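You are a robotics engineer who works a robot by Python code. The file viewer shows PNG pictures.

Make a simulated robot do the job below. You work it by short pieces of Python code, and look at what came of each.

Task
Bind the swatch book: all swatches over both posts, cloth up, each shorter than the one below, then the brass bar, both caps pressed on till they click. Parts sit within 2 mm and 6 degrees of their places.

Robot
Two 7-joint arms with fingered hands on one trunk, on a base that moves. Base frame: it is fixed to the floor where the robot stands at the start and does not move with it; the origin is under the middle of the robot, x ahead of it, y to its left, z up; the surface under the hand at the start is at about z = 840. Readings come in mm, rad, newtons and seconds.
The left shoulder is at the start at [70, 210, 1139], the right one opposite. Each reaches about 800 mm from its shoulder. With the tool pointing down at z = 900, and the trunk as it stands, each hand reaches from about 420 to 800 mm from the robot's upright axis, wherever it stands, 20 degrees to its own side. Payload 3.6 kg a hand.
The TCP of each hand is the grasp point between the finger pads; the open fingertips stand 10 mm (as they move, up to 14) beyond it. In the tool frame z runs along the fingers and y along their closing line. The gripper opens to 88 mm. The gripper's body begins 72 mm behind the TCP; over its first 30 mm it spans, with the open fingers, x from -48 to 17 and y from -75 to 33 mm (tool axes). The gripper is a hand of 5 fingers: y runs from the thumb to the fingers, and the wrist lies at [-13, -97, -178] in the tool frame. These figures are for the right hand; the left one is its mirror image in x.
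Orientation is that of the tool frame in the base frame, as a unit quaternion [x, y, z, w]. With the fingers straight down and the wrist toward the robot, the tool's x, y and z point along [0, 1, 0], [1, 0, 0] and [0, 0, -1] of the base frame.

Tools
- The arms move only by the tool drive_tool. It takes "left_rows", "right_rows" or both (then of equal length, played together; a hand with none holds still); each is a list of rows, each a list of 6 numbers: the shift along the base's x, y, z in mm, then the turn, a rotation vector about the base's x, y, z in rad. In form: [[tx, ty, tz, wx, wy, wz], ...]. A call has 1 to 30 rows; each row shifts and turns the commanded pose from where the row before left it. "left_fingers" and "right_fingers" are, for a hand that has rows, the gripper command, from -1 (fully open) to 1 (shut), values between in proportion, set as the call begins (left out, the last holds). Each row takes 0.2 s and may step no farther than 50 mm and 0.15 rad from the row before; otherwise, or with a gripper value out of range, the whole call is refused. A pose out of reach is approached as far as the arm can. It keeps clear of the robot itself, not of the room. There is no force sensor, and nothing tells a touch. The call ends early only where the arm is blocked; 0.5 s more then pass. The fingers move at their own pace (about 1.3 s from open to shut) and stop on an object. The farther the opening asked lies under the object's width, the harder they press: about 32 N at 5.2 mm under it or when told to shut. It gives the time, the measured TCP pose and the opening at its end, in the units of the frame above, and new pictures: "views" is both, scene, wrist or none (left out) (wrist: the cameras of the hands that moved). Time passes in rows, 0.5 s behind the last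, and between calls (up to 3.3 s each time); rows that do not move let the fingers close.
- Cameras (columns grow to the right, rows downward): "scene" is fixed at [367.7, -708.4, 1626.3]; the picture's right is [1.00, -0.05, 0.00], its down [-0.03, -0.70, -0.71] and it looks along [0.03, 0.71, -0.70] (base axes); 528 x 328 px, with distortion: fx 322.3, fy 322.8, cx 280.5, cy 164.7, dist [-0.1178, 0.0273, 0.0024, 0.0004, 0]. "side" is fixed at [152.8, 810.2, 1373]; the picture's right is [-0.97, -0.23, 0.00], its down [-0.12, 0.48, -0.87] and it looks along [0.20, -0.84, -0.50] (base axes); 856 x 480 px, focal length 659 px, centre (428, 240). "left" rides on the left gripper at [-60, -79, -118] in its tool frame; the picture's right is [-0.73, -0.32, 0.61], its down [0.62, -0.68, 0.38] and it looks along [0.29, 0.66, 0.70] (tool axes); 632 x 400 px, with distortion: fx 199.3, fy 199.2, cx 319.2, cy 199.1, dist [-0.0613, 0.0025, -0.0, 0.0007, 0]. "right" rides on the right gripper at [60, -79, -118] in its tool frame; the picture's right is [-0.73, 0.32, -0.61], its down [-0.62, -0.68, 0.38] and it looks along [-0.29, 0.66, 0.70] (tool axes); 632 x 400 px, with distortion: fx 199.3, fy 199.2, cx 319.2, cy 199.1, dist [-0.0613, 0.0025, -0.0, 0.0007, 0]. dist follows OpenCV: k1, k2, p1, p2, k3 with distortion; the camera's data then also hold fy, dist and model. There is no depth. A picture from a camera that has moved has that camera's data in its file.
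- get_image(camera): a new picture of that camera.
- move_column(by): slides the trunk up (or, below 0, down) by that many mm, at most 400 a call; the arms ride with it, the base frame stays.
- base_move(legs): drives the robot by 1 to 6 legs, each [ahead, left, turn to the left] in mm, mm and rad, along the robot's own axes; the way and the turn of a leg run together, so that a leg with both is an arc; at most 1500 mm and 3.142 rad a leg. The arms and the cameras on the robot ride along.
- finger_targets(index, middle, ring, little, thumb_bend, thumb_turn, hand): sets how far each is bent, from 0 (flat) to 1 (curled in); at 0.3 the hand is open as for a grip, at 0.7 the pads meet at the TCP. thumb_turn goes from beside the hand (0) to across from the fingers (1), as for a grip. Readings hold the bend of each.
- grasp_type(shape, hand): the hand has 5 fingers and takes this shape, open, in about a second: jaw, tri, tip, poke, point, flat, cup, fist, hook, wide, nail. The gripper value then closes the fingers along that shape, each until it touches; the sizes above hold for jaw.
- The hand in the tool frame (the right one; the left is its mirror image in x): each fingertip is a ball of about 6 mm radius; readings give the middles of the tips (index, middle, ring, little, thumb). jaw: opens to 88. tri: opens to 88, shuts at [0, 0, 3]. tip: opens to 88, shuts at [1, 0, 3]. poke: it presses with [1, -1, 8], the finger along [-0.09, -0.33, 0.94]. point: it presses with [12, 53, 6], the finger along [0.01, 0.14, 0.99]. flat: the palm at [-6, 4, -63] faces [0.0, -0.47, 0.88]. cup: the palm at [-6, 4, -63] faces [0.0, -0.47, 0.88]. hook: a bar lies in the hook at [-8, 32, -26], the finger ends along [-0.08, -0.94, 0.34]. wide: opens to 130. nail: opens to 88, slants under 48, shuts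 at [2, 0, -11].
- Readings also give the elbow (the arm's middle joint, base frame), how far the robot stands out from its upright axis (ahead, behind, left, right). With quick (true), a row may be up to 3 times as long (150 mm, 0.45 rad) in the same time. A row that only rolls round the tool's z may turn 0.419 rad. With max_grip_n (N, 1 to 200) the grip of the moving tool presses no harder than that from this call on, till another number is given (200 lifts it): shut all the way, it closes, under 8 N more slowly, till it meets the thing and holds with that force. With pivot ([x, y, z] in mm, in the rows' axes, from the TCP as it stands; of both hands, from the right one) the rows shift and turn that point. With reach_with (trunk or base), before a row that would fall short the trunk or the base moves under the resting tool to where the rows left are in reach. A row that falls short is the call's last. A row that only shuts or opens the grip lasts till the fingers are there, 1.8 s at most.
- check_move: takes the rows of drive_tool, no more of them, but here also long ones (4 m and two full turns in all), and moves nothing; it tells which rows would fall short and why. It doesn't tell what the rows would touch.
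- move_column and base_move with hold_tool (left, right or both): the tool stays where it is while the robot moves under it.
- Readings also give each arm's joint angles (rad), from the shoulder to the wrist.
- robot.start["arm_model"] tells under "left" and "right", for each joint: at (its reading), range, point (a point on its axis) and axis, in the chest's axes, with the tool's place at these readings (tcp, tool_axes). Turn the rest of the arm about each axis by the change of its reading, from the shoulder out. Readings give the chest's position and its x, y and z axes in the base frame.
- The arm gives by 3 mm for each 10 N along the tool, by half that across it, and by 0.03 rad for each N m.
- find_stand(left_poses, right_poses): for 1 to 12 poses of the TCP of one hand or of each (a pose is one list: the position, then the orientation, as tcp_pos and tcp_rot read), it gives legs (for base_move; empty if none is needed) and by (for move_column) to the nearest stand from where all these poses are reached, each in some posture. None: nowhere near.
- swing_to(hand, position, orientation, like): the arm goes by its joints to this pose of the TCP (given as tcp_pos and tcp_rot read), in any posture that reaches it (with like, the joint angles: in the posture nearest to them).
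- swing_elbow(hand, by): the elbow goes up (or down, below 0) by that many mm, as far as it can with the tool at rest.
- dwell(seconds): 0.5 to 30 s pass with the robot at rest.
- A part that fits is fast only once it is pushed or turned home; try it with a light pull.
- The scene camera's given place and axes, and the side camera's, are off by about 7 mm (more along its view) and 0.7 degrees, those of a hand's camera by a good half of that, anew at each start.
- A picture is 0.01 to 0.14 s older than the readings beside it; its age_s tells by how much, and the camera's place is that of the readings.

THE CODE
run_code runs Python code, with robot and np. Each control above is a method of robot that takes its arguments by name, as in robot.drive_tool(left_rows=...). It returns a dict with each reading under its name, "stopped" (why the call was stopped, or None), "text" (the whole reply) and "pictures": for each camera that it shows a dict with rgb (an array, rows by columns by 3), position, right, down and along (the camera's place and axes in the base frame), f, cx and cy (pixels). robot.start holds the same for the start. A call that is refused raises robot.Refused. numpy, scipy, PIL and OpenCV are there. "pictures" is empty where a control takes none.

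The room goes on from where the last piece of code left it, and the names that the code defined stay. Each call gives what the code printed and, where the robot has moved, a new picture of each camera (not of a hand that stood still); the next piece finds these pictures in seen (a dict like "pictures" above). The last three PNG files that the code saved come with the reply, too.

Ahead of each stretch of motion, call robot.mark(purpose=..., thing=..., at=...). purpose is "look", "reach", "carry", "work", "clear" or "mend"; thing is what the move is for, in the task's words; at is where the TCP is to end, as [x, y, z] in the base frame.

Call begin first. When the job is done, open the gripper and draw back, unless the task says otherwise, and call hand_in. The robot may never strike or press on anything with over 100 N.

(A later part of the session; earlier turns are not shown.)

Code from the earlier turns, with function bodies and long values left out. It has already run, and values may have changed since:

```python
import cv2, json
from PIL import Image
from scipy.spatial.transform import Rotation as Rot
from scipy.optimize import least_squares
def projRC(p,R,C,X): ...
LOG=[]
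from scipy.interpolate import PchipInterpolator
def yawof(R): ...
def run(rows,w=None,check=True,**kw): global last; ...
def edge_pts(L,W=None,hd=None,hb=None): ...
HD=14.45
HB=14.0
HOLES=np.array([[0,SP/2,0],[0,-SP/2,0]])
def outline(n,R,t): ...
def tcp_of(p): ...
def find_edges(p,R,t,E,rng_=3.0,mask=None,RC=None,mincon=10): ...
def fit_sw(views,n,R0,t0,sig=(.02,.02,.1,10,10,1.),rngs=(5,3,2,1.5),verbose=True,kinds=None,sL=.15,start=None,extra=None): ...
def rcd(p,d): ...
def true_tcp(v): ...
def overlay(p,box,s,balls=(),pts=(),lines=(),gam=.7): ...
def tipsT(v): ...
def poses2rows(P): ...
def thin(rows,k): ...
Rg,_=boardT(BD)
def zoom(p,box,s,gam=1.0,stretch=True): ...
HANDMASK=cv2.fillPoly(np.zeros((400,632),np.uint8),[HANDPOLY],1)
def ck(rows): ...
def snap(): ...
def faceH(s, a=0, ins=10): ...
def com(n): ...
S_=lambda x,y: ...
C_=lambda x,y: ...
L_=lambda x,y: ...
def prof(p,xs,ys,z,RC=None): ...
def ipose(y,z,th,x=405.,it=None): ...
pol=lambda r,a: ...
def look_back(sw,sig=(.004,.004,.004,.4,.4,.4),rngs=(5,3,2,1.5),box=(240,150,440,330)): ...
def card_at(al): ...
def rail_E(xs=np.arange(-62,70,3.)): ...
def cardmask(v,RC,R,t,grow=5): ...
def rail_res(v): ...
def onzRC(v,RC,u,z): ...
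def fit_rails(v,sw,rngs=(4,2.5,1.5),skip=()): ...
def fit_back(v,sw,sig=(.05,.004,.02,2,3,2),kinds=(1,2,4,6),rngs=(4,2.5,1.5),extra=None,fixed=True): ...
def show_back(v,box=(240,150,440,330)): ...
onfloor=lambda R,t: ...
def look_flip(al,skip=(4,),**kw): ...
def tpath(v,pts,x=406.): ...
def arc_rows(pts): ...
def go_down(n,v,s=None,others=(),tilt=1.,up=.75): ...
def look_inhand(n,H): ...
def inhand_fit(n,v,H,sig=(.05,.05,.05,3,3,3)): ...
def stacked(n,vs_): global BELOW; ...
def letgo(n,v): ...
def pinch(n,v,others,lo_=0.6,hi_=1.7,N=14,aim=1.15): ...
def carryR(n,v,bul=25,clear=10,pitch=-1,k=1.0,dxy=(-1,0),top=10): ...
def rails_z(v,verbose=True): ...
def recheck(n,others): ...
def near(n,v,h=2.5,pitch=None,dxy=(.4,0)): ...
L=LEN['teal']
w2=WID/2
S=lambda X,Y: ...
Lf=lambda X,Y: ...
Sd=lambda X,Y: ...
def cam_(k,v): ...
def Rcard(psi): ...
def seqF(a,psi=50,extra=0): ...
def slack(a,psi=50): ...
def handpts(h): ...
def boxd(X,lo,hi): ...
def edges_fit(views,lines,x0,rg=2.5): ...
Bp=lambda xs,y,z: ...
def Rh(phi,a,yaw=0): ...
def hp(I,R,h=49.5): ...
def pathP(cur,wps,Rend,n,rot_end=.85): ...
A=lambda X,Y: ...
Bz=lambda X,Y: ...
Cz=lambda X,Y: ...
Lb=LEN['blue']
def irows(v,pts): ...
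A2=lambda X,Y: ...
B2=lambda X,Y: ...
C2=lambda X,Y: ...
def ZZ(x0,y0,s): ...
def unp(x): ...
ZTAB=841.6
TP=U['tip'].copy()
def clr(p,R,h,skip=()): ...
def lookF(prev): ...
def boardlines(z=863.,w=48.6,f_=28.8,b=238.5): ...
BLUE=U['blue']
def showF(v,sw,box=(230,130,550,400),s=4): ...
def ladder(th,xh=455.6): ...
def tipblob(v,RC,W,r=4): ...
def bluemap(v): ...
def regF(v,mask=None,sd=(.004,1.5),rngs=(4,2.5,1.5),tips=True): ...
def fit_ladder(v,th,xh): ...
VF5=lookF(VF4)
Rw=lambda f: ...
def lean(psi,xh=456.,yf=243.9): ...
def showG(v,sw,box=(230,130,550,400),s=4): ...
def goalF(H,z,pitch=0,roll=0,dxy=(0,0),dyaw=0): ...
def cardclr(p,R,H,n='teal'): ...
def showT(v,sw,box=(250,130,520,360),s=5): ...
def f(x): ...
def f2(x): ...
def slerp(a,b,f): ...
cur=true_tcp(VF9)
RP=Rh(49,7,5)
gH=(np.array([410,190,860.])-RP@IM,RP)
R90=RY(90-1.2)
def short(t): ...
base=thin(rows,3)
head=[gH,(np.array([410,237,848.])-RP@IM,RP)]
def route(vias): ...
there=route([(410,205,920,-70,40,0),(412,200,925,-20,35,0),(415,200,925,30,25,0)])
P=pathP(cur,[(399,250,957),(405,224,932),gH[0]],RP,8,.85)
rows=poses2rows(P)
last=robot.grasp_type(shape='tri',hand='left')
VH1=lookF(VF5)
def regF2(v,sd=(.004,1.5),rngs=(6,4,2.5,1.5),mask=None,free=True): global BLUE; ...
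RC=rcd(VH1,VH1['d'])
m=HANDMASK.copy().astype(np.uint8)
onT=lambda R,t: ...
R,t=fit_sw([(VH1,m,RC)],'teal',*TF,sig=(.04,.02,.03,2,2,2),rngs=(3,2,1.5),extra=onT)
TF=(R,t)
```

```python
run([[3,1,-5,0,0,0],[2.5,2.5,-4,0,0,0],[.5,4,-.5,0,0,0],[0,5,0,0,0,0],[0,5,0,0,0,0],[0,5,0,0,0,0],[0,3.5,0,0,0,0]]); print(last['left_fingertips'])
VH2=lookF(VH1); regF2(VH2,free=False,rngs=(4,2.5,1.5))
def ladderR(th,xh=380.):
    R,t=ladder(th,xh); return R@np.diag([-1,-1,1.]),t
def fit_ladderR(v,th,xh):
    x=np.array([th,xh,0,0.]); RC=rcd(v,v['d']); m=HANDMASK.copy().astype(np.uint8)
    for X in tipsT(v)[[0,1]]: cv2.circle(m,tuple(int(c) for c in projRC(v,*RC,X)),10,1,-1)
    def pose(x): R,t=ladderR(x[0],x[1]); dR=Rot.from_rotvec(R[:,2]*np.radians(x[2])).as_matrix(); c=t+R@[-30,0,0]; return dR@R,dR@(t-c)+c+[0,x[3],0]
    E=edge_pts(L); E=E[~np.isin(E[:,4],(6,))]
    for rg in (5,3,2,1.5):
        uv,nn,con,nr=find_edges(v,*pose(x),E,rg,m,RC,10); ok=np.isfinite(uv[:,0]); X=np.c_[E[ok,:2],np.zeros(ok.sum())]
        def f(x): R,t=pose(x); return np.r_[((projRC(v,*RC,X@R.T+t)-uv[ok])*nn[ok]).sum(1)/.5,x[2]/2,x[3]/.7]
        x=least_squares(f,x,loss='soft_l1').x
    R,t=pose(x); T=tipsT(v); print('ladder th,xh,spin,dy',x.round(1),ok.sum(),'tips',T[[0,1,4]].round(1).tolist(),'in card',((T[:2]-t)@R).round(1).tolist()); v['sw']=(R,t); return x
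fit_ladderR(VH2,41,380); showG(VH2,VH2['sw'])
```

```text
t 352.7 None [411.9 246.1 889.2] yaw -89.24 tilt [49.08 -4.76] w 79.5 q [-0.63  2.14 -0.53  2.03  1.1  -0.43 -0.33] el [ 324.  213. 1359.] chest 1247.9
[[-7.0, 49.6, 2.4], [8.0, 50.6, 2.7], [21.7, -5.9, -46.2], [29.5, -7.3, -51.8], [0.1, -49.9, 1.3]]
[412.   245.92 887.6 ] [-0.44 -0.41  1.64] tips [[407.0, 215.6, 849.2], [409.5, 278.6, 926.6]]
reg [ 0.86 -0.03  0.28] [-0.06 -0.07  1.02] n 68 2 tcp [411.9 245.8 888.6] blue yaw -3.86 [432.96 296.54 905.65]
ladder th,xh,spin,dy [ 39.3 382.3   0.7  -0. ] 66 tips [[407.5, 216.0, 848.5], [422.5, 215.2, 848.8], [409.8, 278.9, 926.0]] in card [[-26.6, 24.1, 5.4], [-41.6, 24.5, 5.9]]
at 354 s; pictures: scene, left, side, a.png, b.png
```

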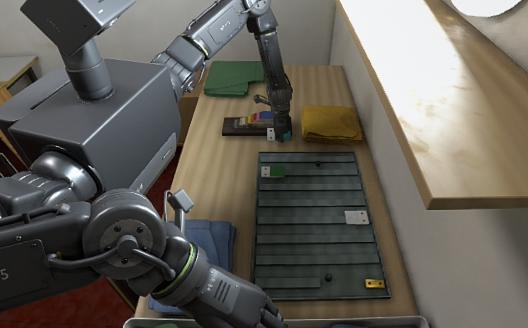

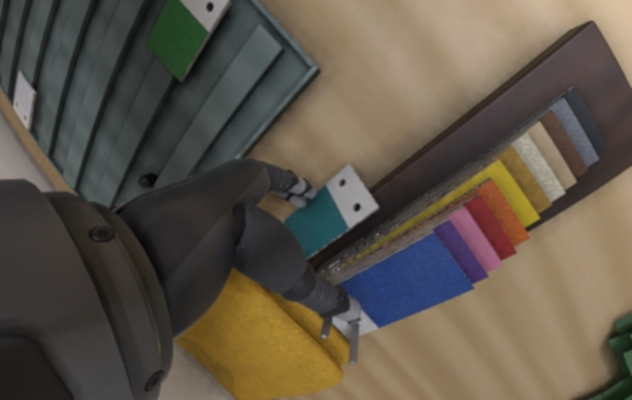

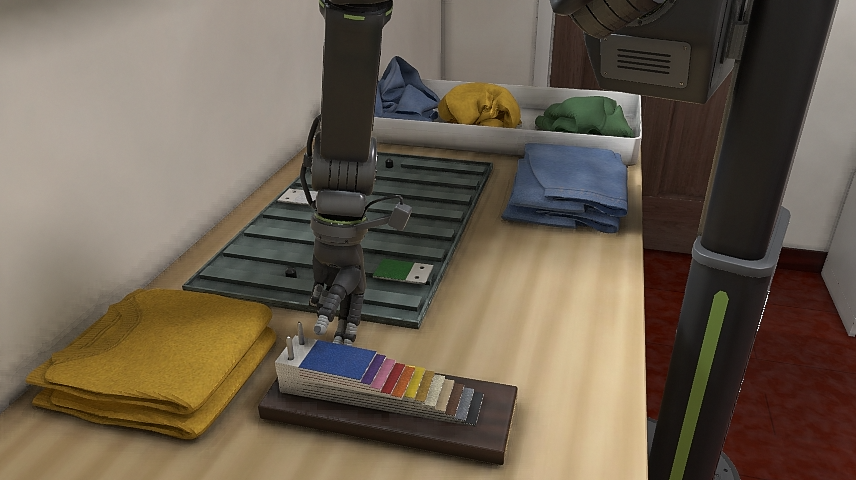

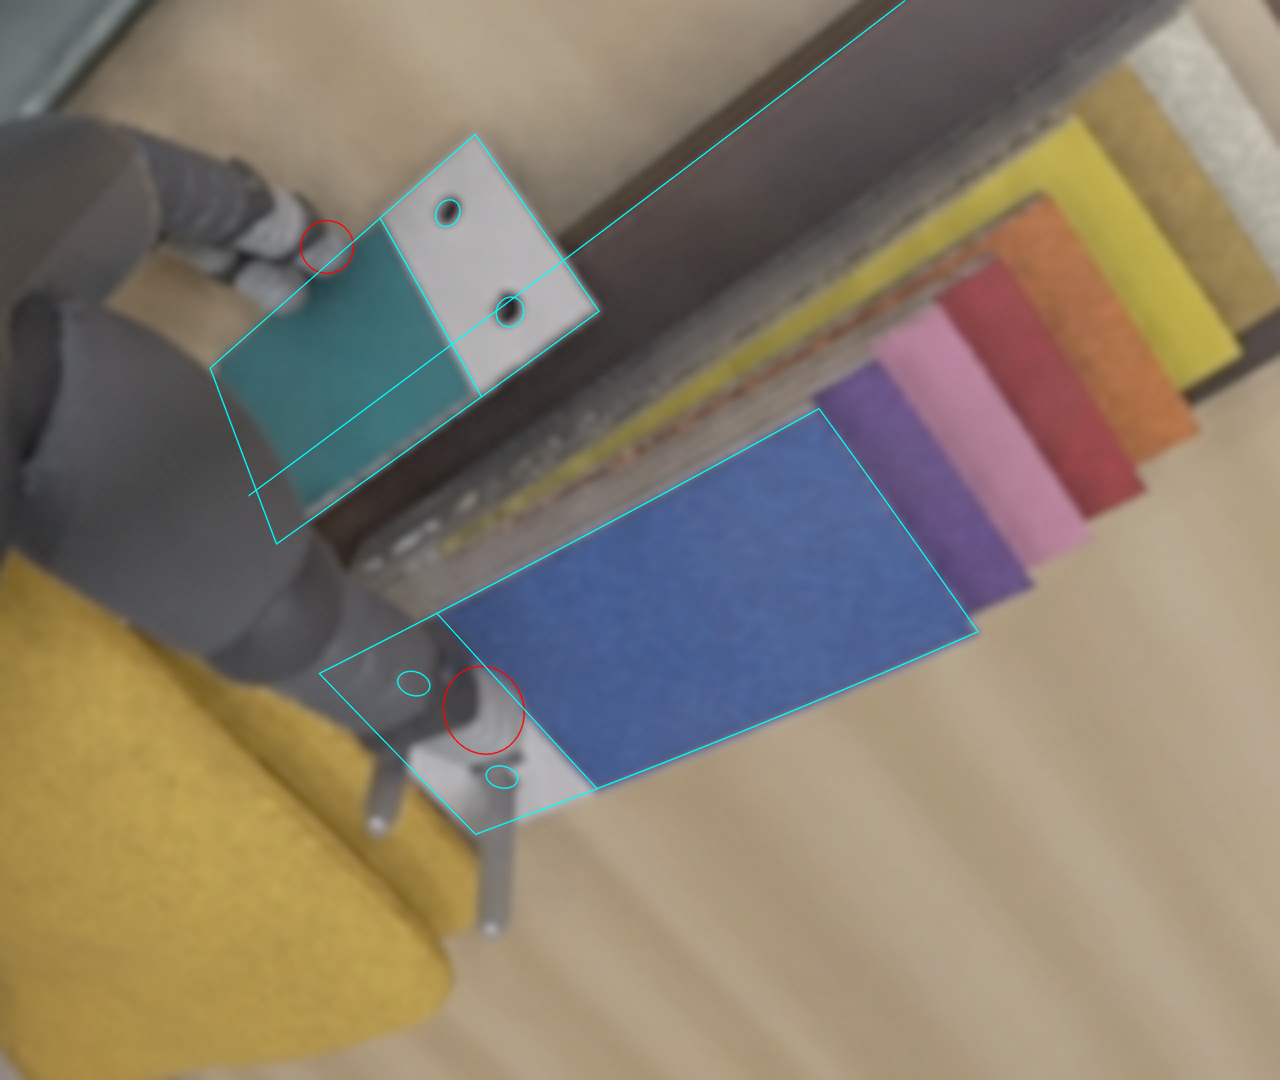

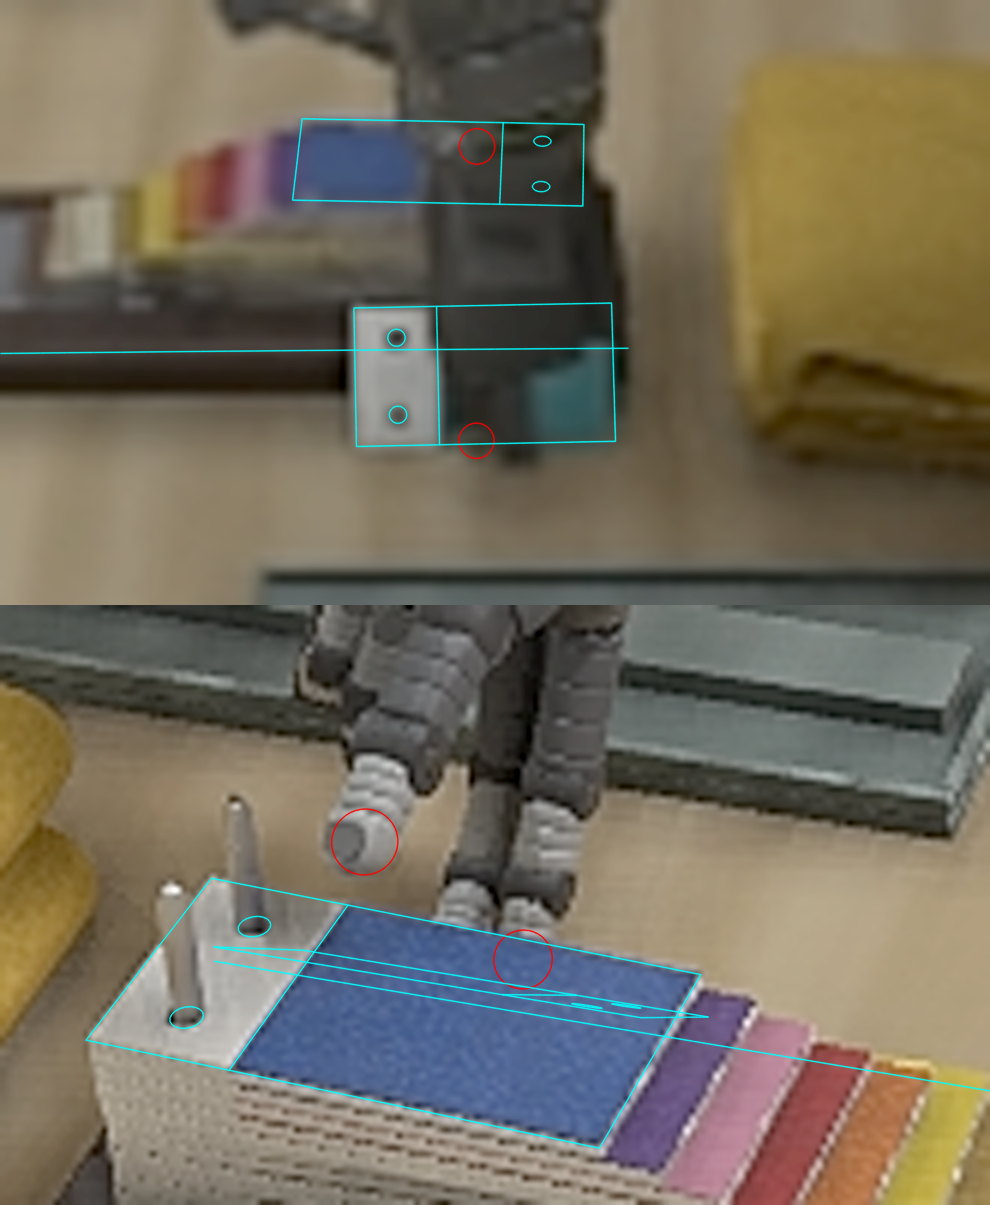

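```python
cur=true_tcp(VH2)
push=[[0,4,.3,0,0,0],[0,5,0,0,0,0],[0,5,0,0,0,0],[0,3.5,0,0,0,0],[0,2.3,0,0,0,0],[0]*6,[0,-5,1.5,0,0,0],[0,-13,5,0,0,0],[0,-14,7,0,0,0]]
c2=(cur[0]+np.array(push)[:,:3].sum(0),cur[1]); print(c2[0])
from scipy.spatial.transform import RotationSpline
def spline_rows(K,vmax=40,wmax=.142,ramp=(1.5,2.5)):
    Ps=np.array([k[0] for k in K]); Rk=Rot.from_matrix(np.array([k[1] for k in K]))
    d=np.maximum(np.linalg.norm(np.diff(Ps,axis=0),axis=1)/vmax,(Rk[1:]*Rk[:-1].inv()).magnitude()/wmax)+1e-3; s=np.r_[0,np.cumsum(d)]
    Fp=PchipInterpolator(s,Ps); Fr=RotationSpline(s,Rk); g=np.linspace(0,s[-1],500); Pg=Fp(g); Rg_=Fr(g)
    c=np.r_[0,np.cumsum(np.maximum(np.linalg.norm(np.diff(Pg,axis=0),axis=1)/vmax,(Rg_[1:]*Rg_[:-1].inv()).magnitude()/wmax)+1e-9)]; n=int(np.ceil(c[-1]))
    while True:
        k=np.arange(n); vel=np.minimum(1,np.minimum((k+1)/ramp[0],(n-k)/ramp[1]))
        if vel.sum()>=c[-1]: break
        n+=1
    u=np.interp(np.r_[0,np.cumsum(vel)]/vel.sum()*c[-1],c,g); return [(Fp(a),Fr(a).as_matrix()) for a in u]
K=[c2]+route([(412,212,918,-60,42,0),(414,205,925,-15,35,0),(417,208,925,35,22,0)])+[(np.array([420.3,229.5,912.]),R90)]
P=spline_rows(K); rows=poses2rows(P); print(len(rows),np.linalg.norm(np.array(rows)[:,3:],axis=1).max())
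for p,R in P[::3]+P[-1:]: print(p.round(),round(yawof(R)),[(p+R@[0,s*29,3]).round().tolist() for s in (1,-1)],clr(p,R,29)[:2])
print(short(ck(thin(push,9)+rows+[[0,0,-28,0,0,0]])))
```

```text
[411.94 233.65 902.41]
24 0.14063703263621036
[412. 234. 902.] -89 [[414.0, 217.0, 878.0], [411.0, 255.0, 923.0]] [('thumb-stack', 17.9), ('thumb-post', 27.1)]
[412. 215. 915.] -67 [[423.0, 198.0, 895.0], [401.0, 237.0, 932.0]] [('thumb-stack', 37.5), ('index-table', 47.1)]
[412. 208. 922.] -44 [[433.0, 194.0, 907.0], [391.0, 225.0, 932.0]] [('thumb-stack', 47.3), ('index-table', 59.2)]
[414. 205. 925.] -20 [[441.0, 199.0, 917.0], [386.0, 215.0, 928.0]] [('index-shirt', 54.6), ('thumb-stack', 55.4)]
[415. 205. 925.] 4 [[444.0, 209.0, 924.0], [386.0, 205.0, 921.0]] [('index-shirt', 54.0), ('index-stack', 58.5)]
[417. 207. 925.] 27 [[442.0, 220.0, 928.0], [391.0, 196.0, 917.0]] [('index-stack', 48.9), ('index-post', 54.1)]
[418. 211. 924.] 50 [[437.0, 233.0, 927.0], [399.0, 191.0, 915.0]] [('index-stack', 36.9), ('index-post', 40.6)]
[419. 220. 918.] 73 [[428.0, 248.0, 918.0], [410.0, 193.0, 912.0]] [('index-stack', 19.7), ('index-post', 23.4)]
[420. 230. 912.] 89 [[421.0, 258.0, 909.0], [420.0, 201.0, 909.0]] [('index-stack', 7.1), ('index-post', 12.0)]
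[420. 230. 912.] 89 [[421.0, 258.0, 909.0], [420.0, 201.0, 909.0]] [('index-stack', 7.1), ('index-post', 12.0)]
OK
at 356 s; pictures: scene, side
```

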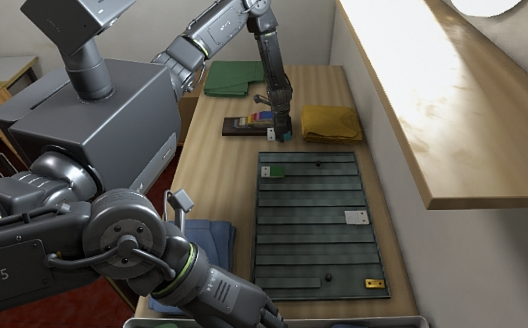

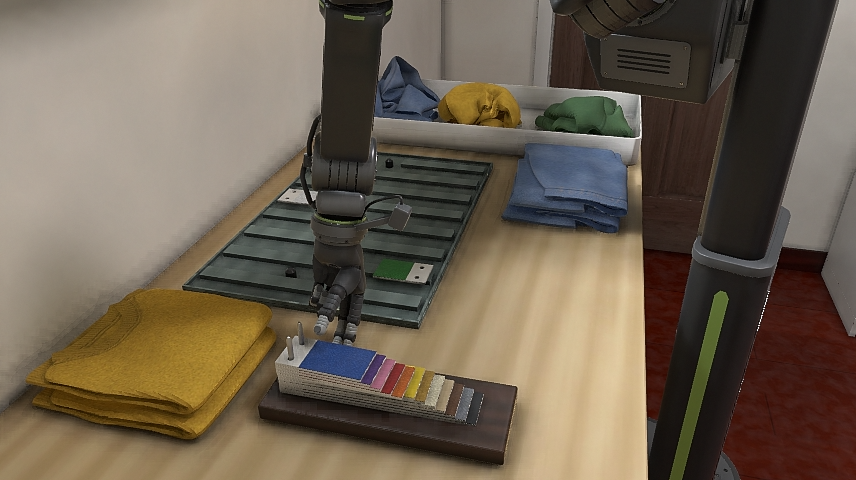

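```python
K[-1]=(np.array([420.,223.,912.]),R90); rows=poses2rows(spline_rows(K))
run(push); run(rows,w=52); print(last['left_fingertips'])
VH3=snap(); VH3['d']=np.r_[0,0,0,(np.array(last['left_tcp_pos'])+[0,0,1.]-tcp_of(VH3)[0])*.55]; print(tipsT(VH3)[[0,1,4]].round(1))
showG(VH3,ladderR(85,382),box=(180,60,560,360))
```

```text
t 360.5 None [410.8 232.8 902.7] yaw -89.12 tilt [49.08 -4.59] w 79.5 q [-0.59  2.18 -0.54  2.08  1.12 -0.45 -0.31] el [ 322.  208. 1370.] chest 1247.9
t 367.2 None [419.8 223.6 911.8] yaw 88.62 tilt [ 1.26 -0.24] w 51.3 q [-0.47  1.94 -0.42  2.14  0.97 -1.23  2.8 ] el [ 291.  250. 1328.] chest 1250.5
[[-7.5, 31.6, 2.8], [6.8, 33.6, 3.3], [21.7, -5.9, -46.2], [29.5, -7.3, -51.8], [0.5, -33.2, 2.2]]
[[427.9 255.  909.6]
 [413.7 257.3 909.1]
 [418.4 190.4 908.9]]
at 367 s; pictures: scene, left, side, a.png, b.png
```

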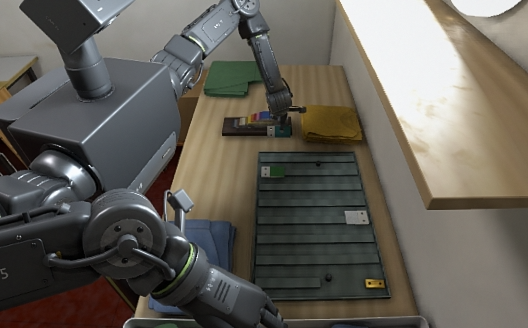

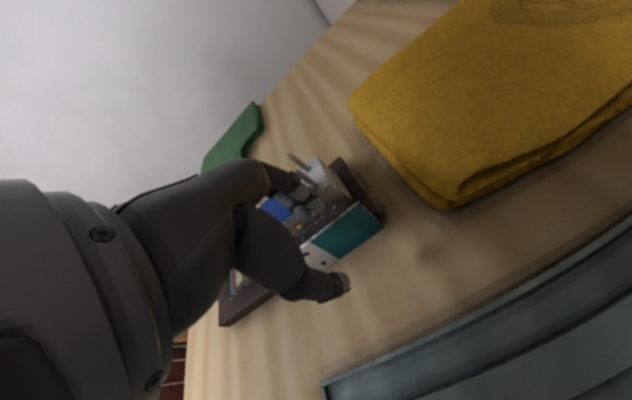

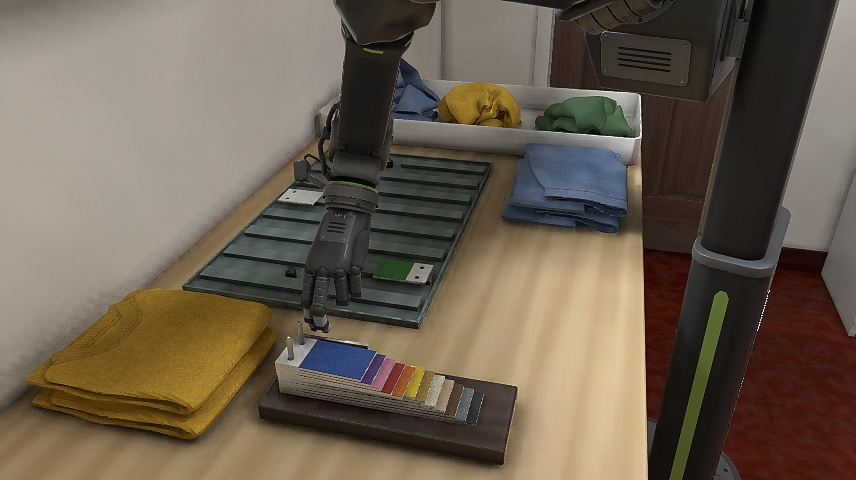

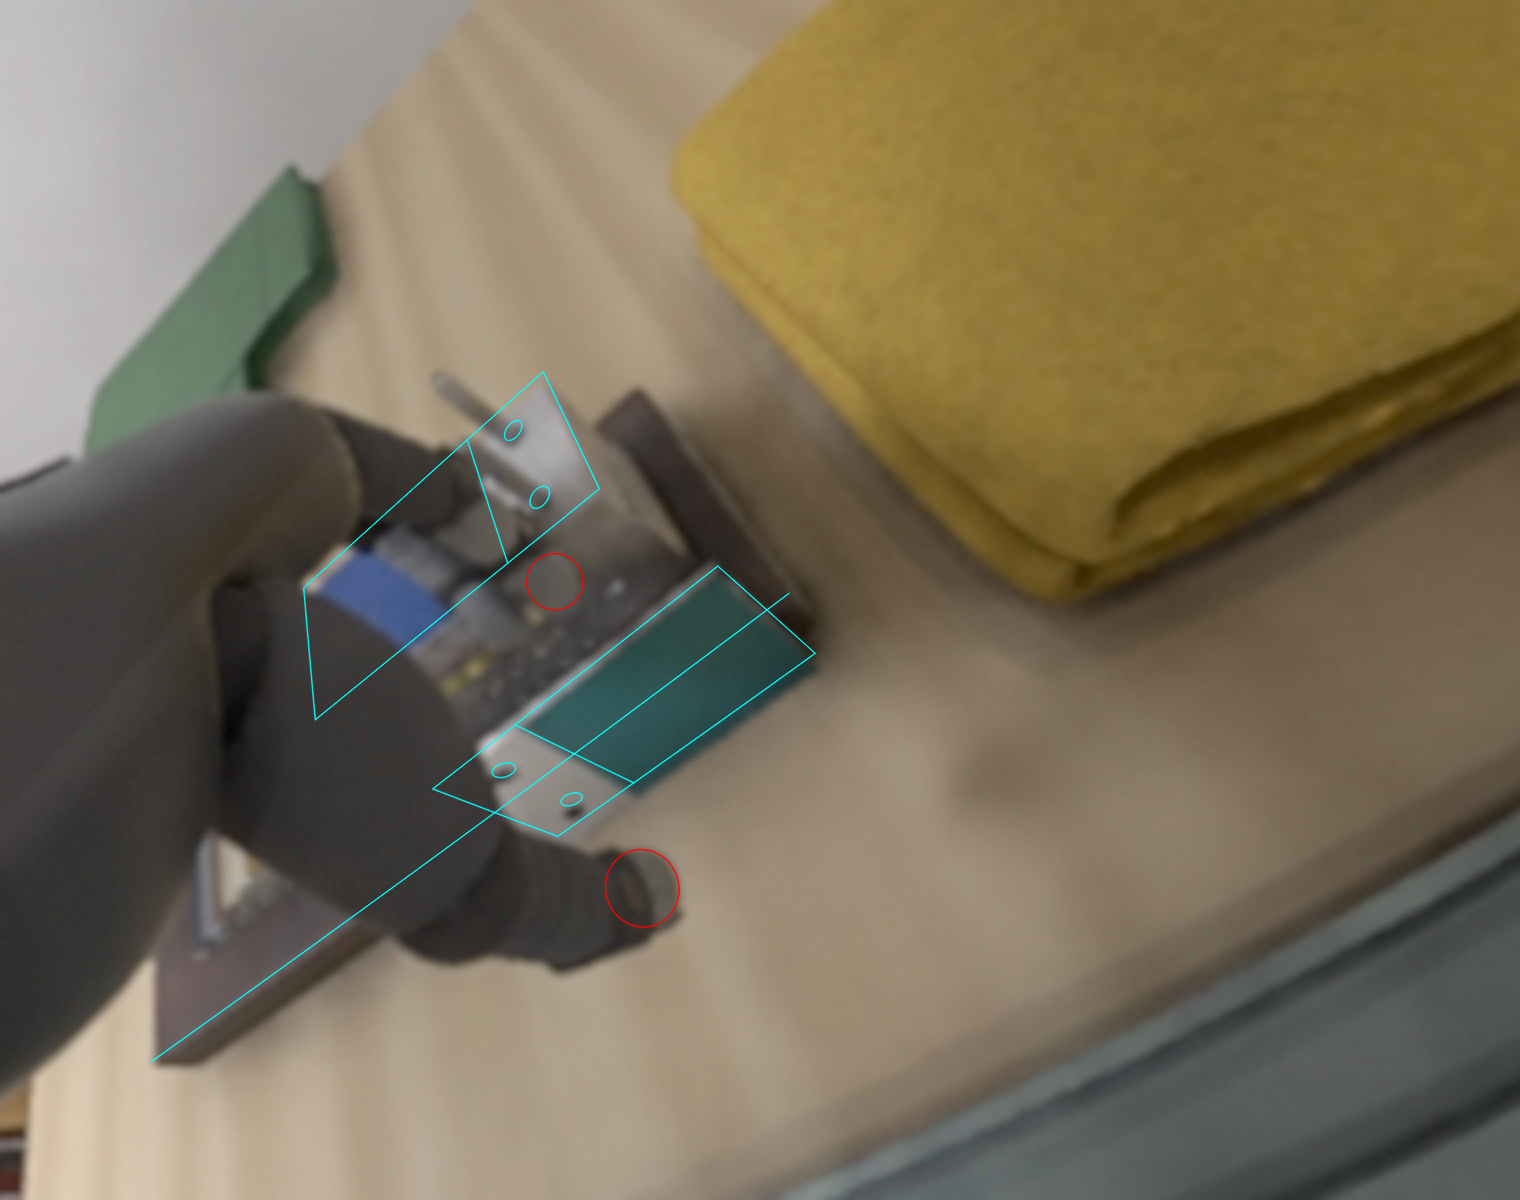

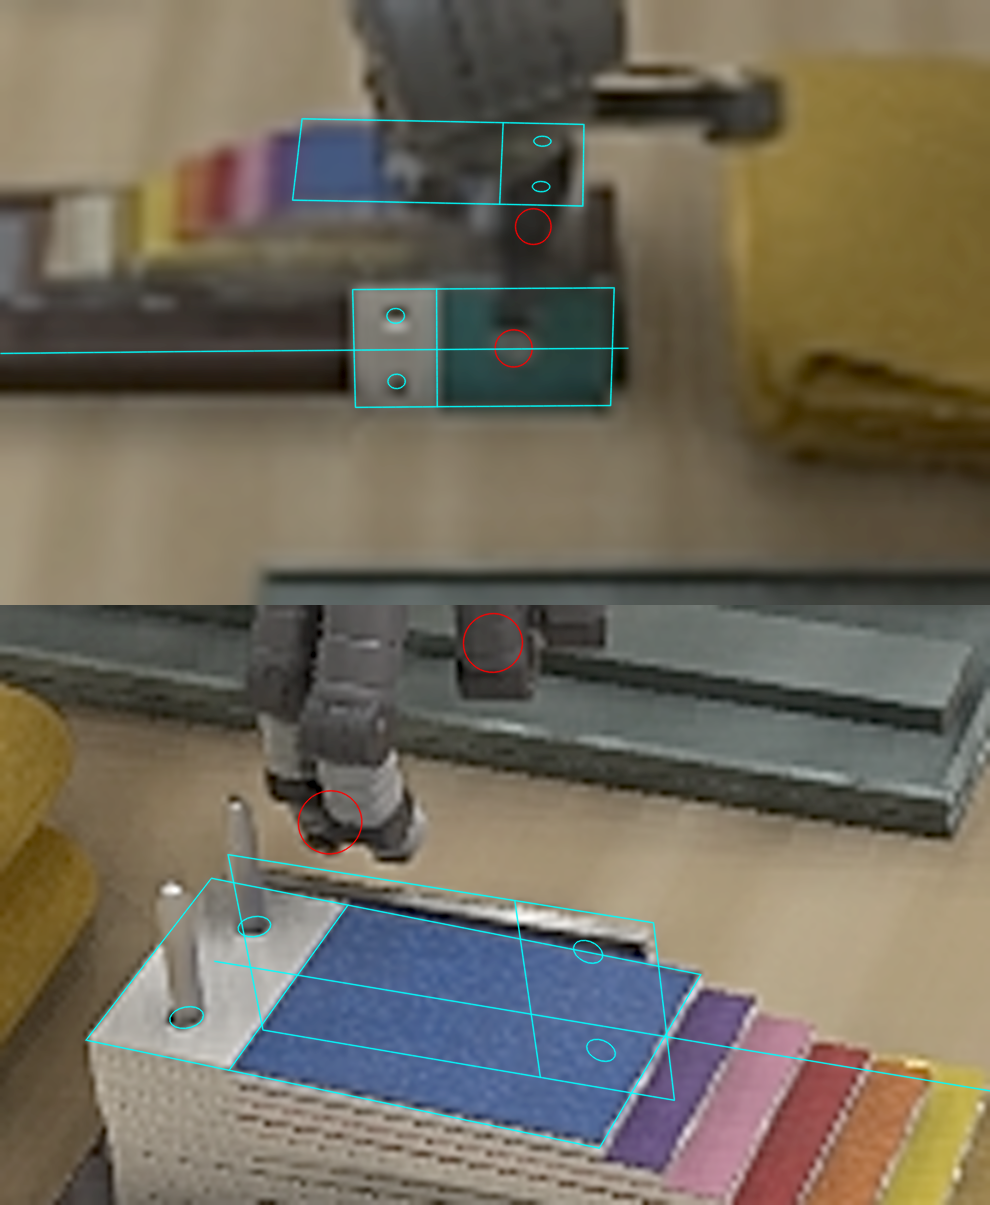

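```python
run([[0,7,-2,0,0,0],[0,6,-4,0,0,0],[0,1.5,-3,0,0,0]],w=30); print(last['left_fingertips'])
VH4=snap(); VH4['d']=np.r_[0,0,0,(np.array(last['left_tcp_pos'])+[0,0,1.]-tcp_of(VH4)[0])*.55]; print(tipsT(VH4)[[0,1,4]].round(1))
m=HANDMASK.copy().astype(np.uint8)
showG(VH4,ladderR(80,382),box=(270,130,430,300),s=7)
```

```text
t 368.4 None [419.3 238.  902. ] yaw 88.62 tilt [ 1.26 -0.13] w 25.4 q [-0.47  1.93 -0.46  2.1   0.94 -1.19  2.78] el [ 288.  250. 1326.] chest 1250.5
[[-6.3, 13.9, 1.6], [7.3, 15.1, 1.3], [20.8, -5.8, -48.7], [29.8, -6.5, -53.4], [-1.6, -6.7, -0.7]]
[[425.9 251.6 901. ]
 [412.4 253.1 901.3]
 [420.7 231.  902.8]]
at 368 s; pictures: scene, left, side, a.png, b.png
```

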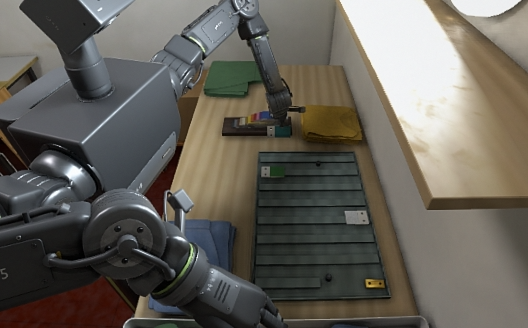

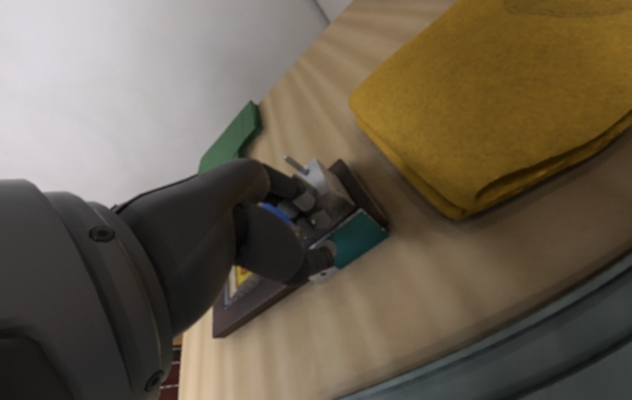

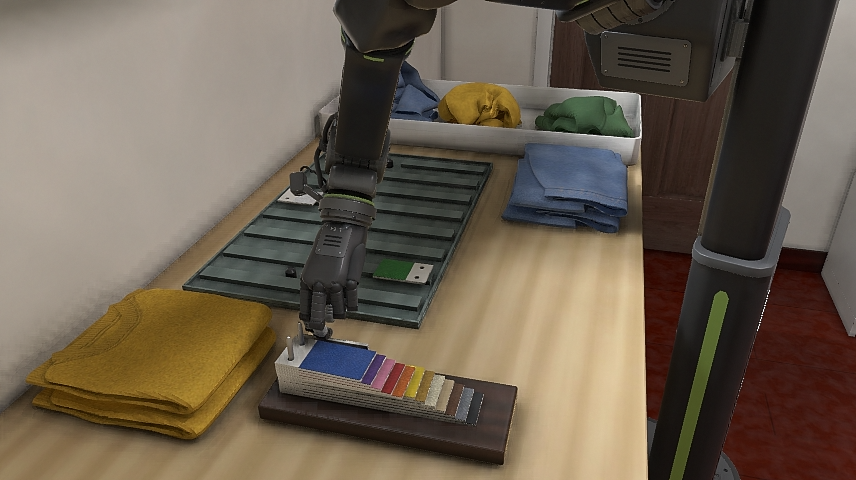

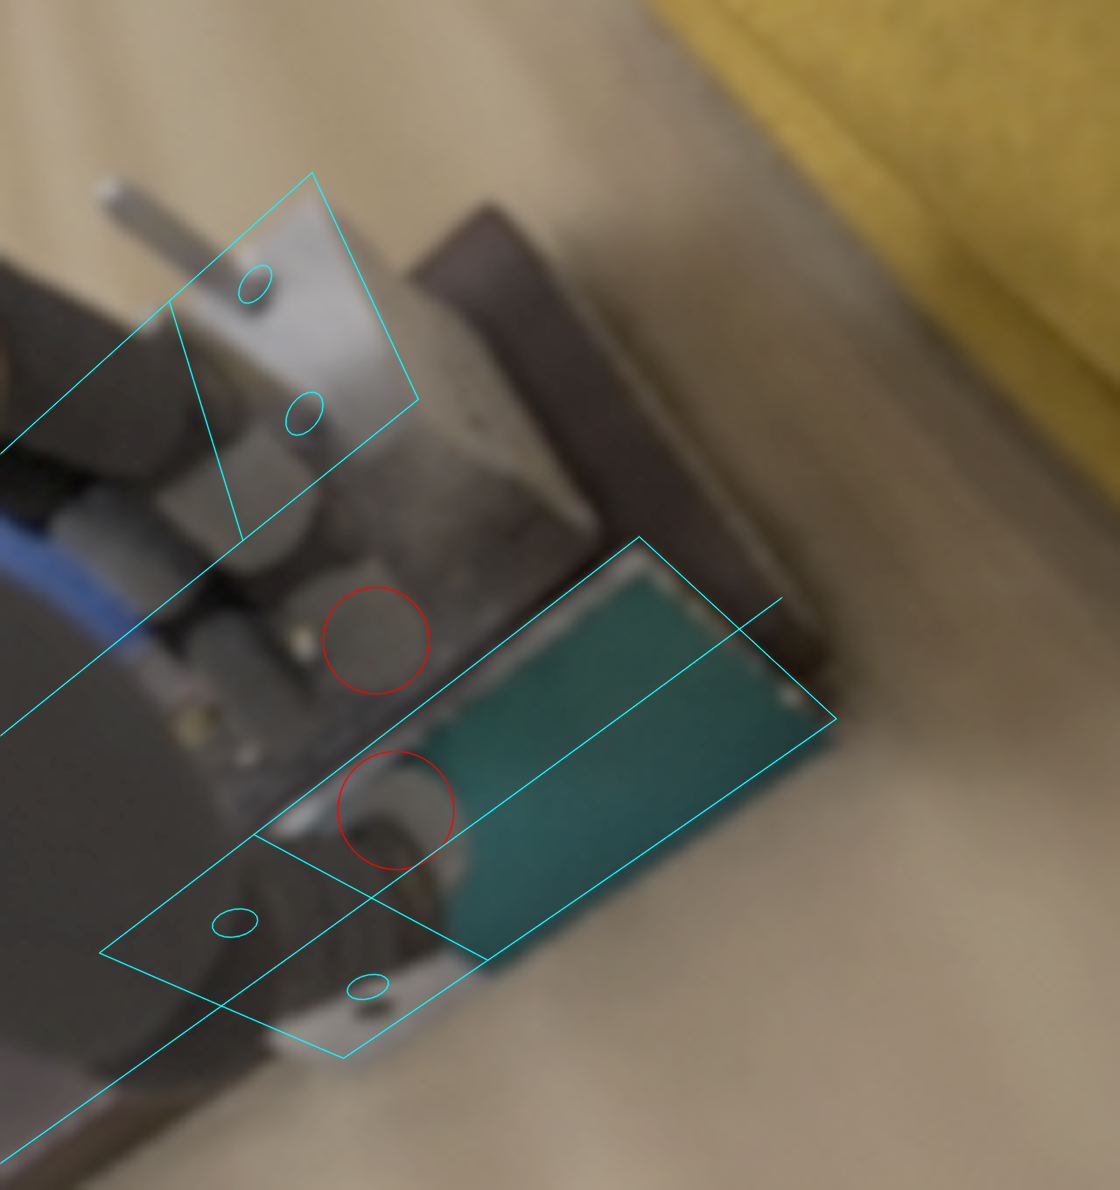

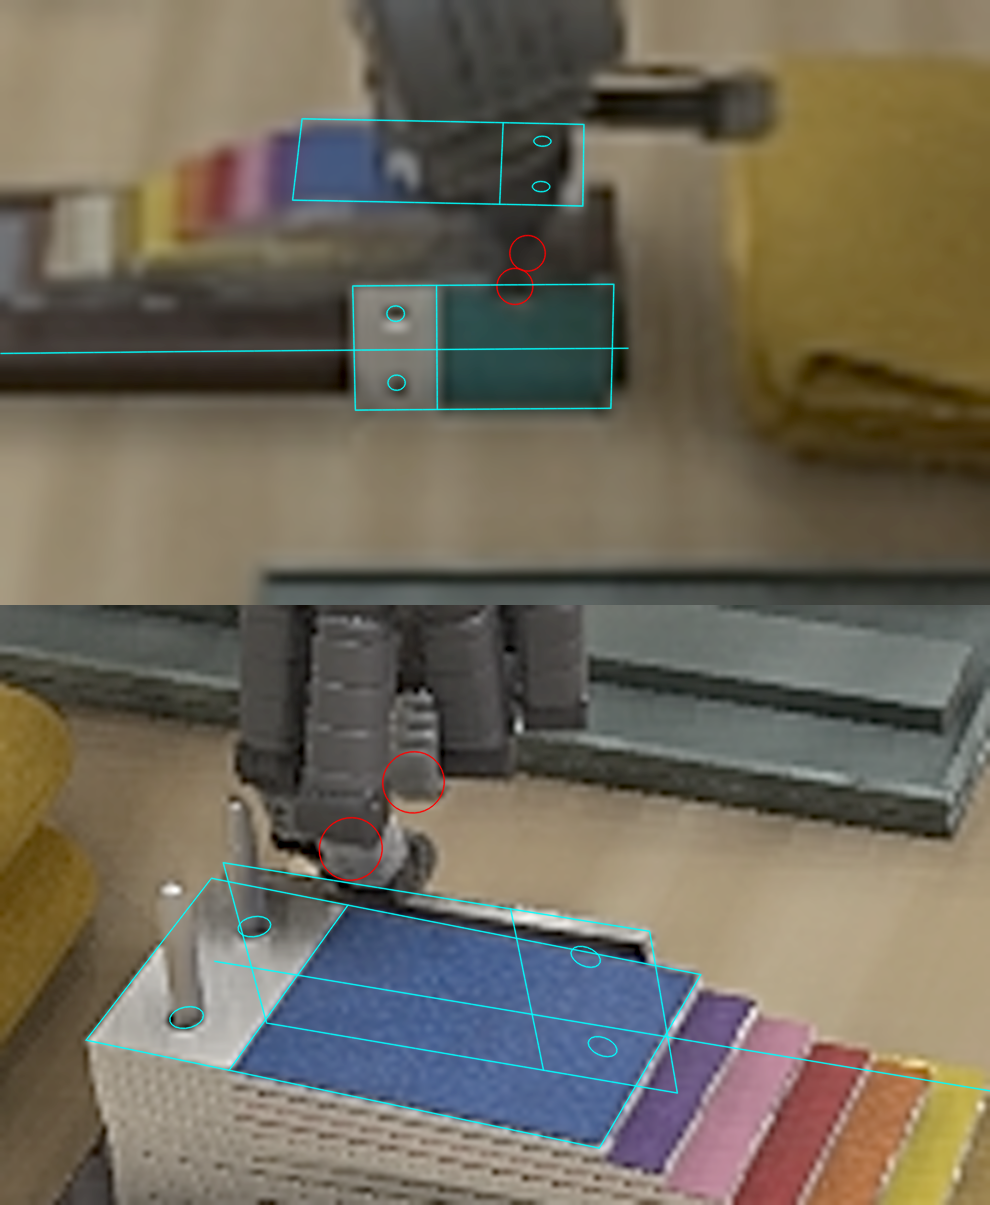

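```python
print(VH3['r']['left_bend'],VH4['r']['left_bend'],VH2['r']['left_bend'])
Z4=ZZ(270,130,7)
def regpts(v,pts,sd=(.004,1.5)):
    d0=v['d'].copy(); sg=np.r_[[sd[0]]*3,[sd[1]]*3]
    so=least_squares(lambda d:np.concatenate([(d-d0)/sg]+[(projRC(v,*rcd(v,d),np.array(W,float))-u)/s for W,u,s in pts]),d0,loss='soft_l1'); v['d']=so.x; print(np.degrees(so.x[:3]).round(2),so.x[3:].round(2),so.fun[6:].round(1))
Bw=lambda x,y,z:np.r_[TP[:2],0]+Rg@[x,y,z]
regpts(VH4,[(TP+Rg@HOLES[0],Z4(108,189),.4),(BLUE[0]@[HD,w2,0]+BLUE[1],Z4(313,190),.7),(BLUE[0]@[HD,-w2,0]+BLUE[1],Z4(420,418),.8),(BLUE[0]@HOLES[0]+BLUE[1],Z4(256,297),.7),(Bw(28.8,48.6,863),Z4(492,200),.8)])
print(true_tcp(VH4)[0],tipsT(VH4)[[0,1,4]].round(1))
def f(x):
    R,t=ladderR(x[0],x[1]); t=t+[0,x[2],0]; RC=rcd(VH4,VH4['d'])
    return np.concatenate([(projRC(VH4,*RC,R@np.array(X,float)+t)-u) for X,u in (((HD-L,-w2,0),Z4(648,568)),((HD-L,w2,0),Z4(836,742)),((-HB,w2,0),Z4(492,977)),(HOLES[0],Z4(372,1007)))]+[[x[2]/1.]])
so=least_squares(f,[80,382,0]); print(so.x,so.fun.round(1)); R,t=ladderR(*so.x[:2]); print('top back corner',R@[-38,-w2,-3.5]+t+[0,so.x[2],0])
```

```text
[0.47, 0.46, 0.95, 0.96, 0.47, 1.0] [0.64, 0.63, 0.97, 0.97, 0.63, 1.0] [0.31, 0.3, 0.95, 0.96, 0.35, 0.97]
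[ 0.08 -0.05  0.01] [1.06 1.74 1.74] [ 0.   0.4  0.2 -0.7  0.  -0.4  0.1  0.2 -0.8 -0.9]
[420.35 239.28 903.07] [[427.  253.  901.8]
 [413.4 254.6 902.1]
 [421.8 232.5 903.6]]
[ 81.63 381.75  -0.98] [-0.3 -0.2  0.4 -0.6 -0.4  0.1 -0.4 -0.1 -1. ]
top back corner [418.79 250.47 889.48]
at 368 s; pictures: none, as the robot has not moved
```

```python
run([[-2,-7,0,0,0,0],[-1.5,-6.3,0,0,0,0]])
last=robot.finger_targets(index=.47,middle=.47,hand='left'); LOG.append(last); print(last['t'],last['left_tcp_pos'],last['left_fingertips'],last['left_bend'])
VH5=snap(); VH5['d']=(VH4['d']+np.r_[0,0,0,np.array(last['left_tcp_pos'])+[0,0,1.]-tcp_of(VH5)[0]])/2; print(true_tcp(VH5)[0],tipsT(VH5)[[0,1,4]].round(1))
CARD=(R,t+[0,so.x[2],0]); showG(VH5,CARD,box=(270,130,430,300),s=7)
```

```text
t 369.3 None [415.7 225.4 903.2] yaw 88.74 tilt [ 1.26 -0.24] w 29.3 q [-0.49  1.9  -0.42  2.13  0.94 -1.25  2.8 ] el [ 289.  254. 1318.] chest 1250.5
370.2 [416.0, 225.8, 903.5] [[-5.0, 30.4, 2.8], [9.3, 30.8, 4.6], [21.5, -5.8, -45.1], [29.6, -7.4, -51.9], [-0.1, -22.4, 3.0]] [0.47, 0.47, 0.95, 0.96, 0.56, 1.0]
[416.5 226.3 903.8] [[422.2 256.6 901.6]
 [407.9 257.4 899.8]
 [416.1 204.  900.4]]
at 370 s; pictures: scene, left, side, a.png, b.png
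```

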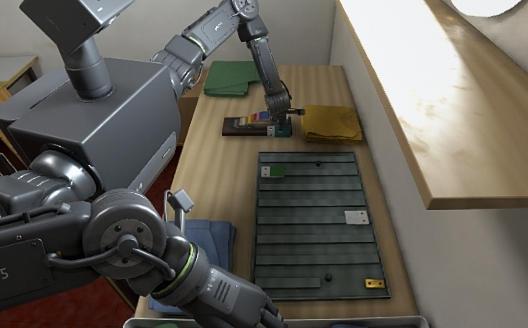

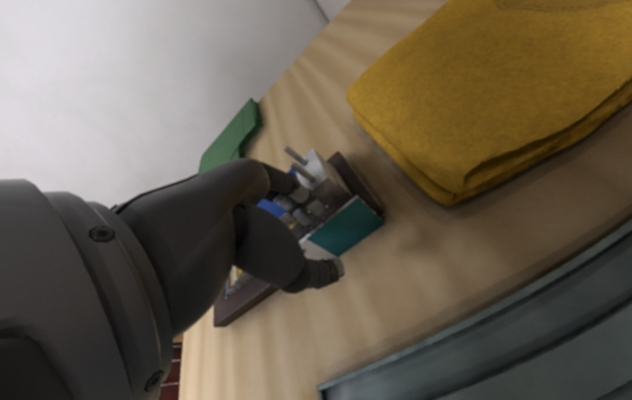

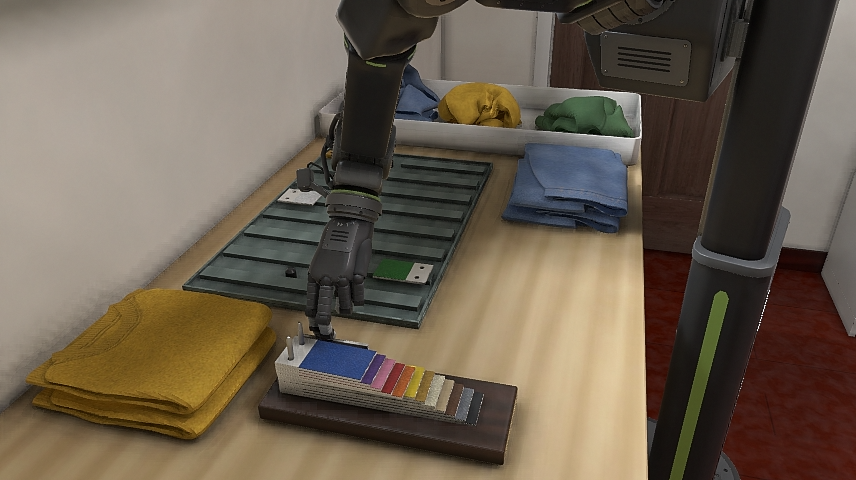

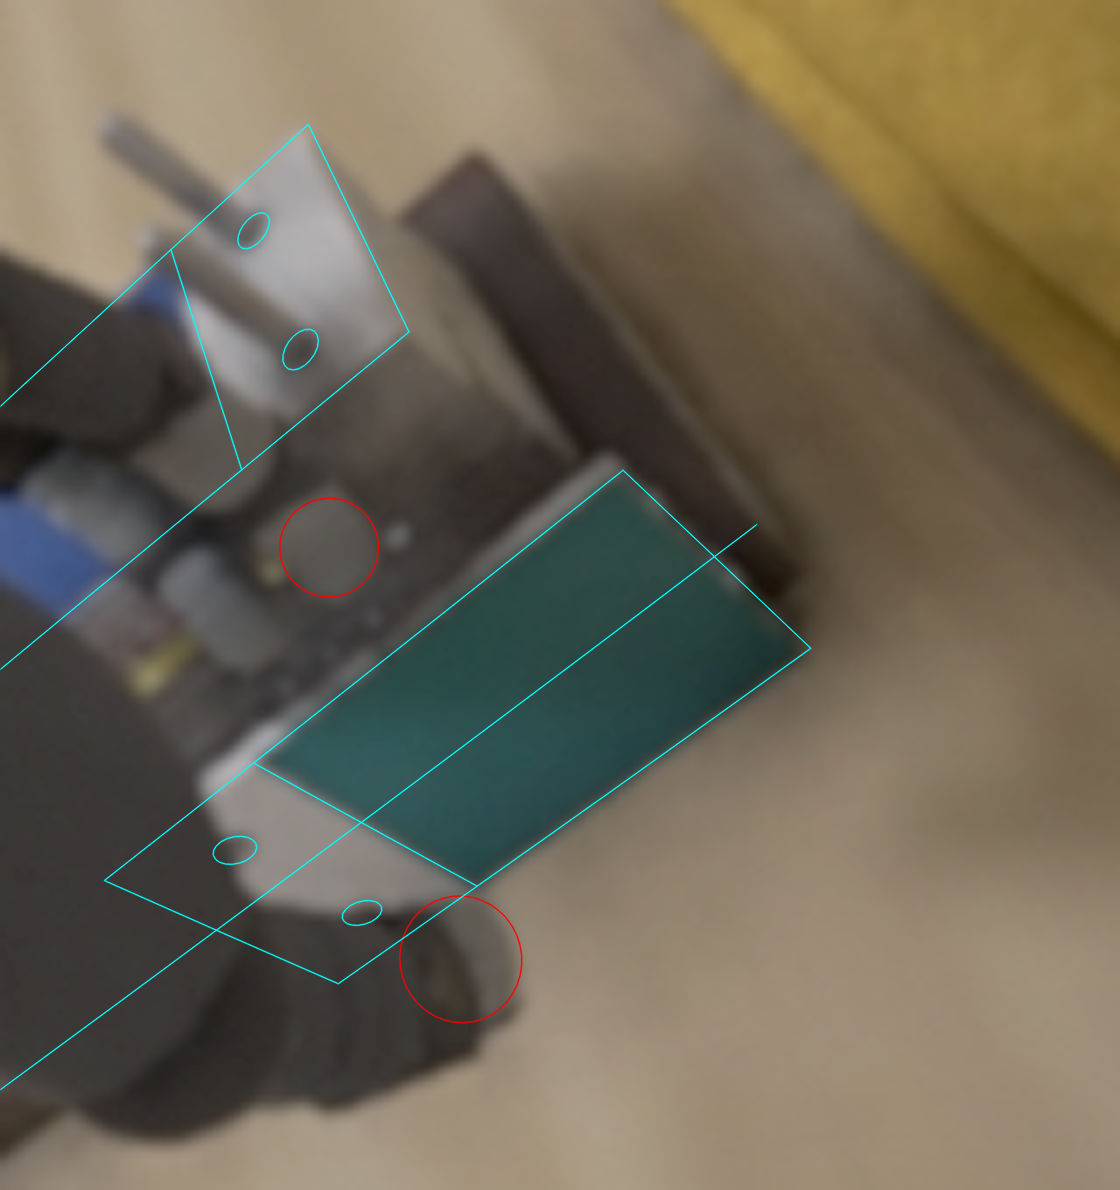

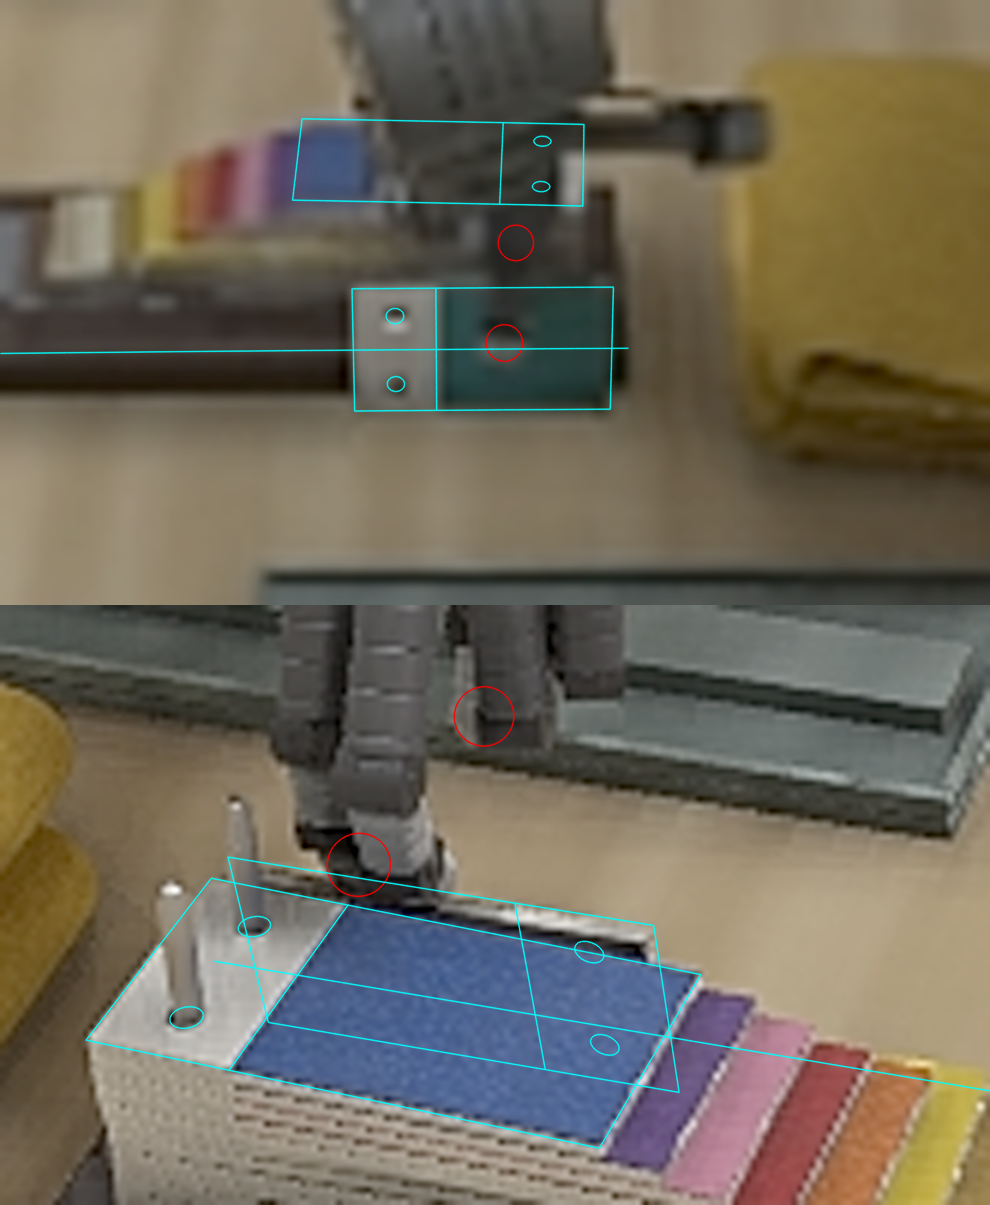

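```python
run([[.7,.3,-7,0,0,0],[.5,.2,-8,0,0,0],[0,0,-5.5,0,0,0],[0,0,-2.3,0,0,0]]); print(last['left_fingertips'])
VH6=snap(); VH6['d']=(VH5['d']+np.r_[0,0,0,np.array(last['left_tcp_pos'])+[0,0,1.]-tcp_of(VH6)[0]])/2; print(true_tcp(VH6)[0],tipsT(VH6)[[0,1,4]].round(1))
showG(VH6,CARD,box=(270,130,430,300),s=7)
```

```text
t 371.5 None [417.1 225.4 882.6] yaw 88.85 tilt [1.61 0.1 ] w 37.9 q [-0.6   1.81 -0.3   2.08  0.88 -1.29  2.78] el [ 287.  260. 1289.] chest 1251.0
[[-5.0, 30.4, 2.8], [9.2, 30.3, 4.1], [21.5, -5.8, -45.1], [31.3, -7.3, -52.1], [-0.1, -22.4, 3.0]]
[417.54 226.29 883.78] [[423.2 256.6 881.8]
 [409.  256.9 880.5]
 [417.1 204.  880.2]]
at 373 s; pictures: scene, left, side, a.png, b.png
```

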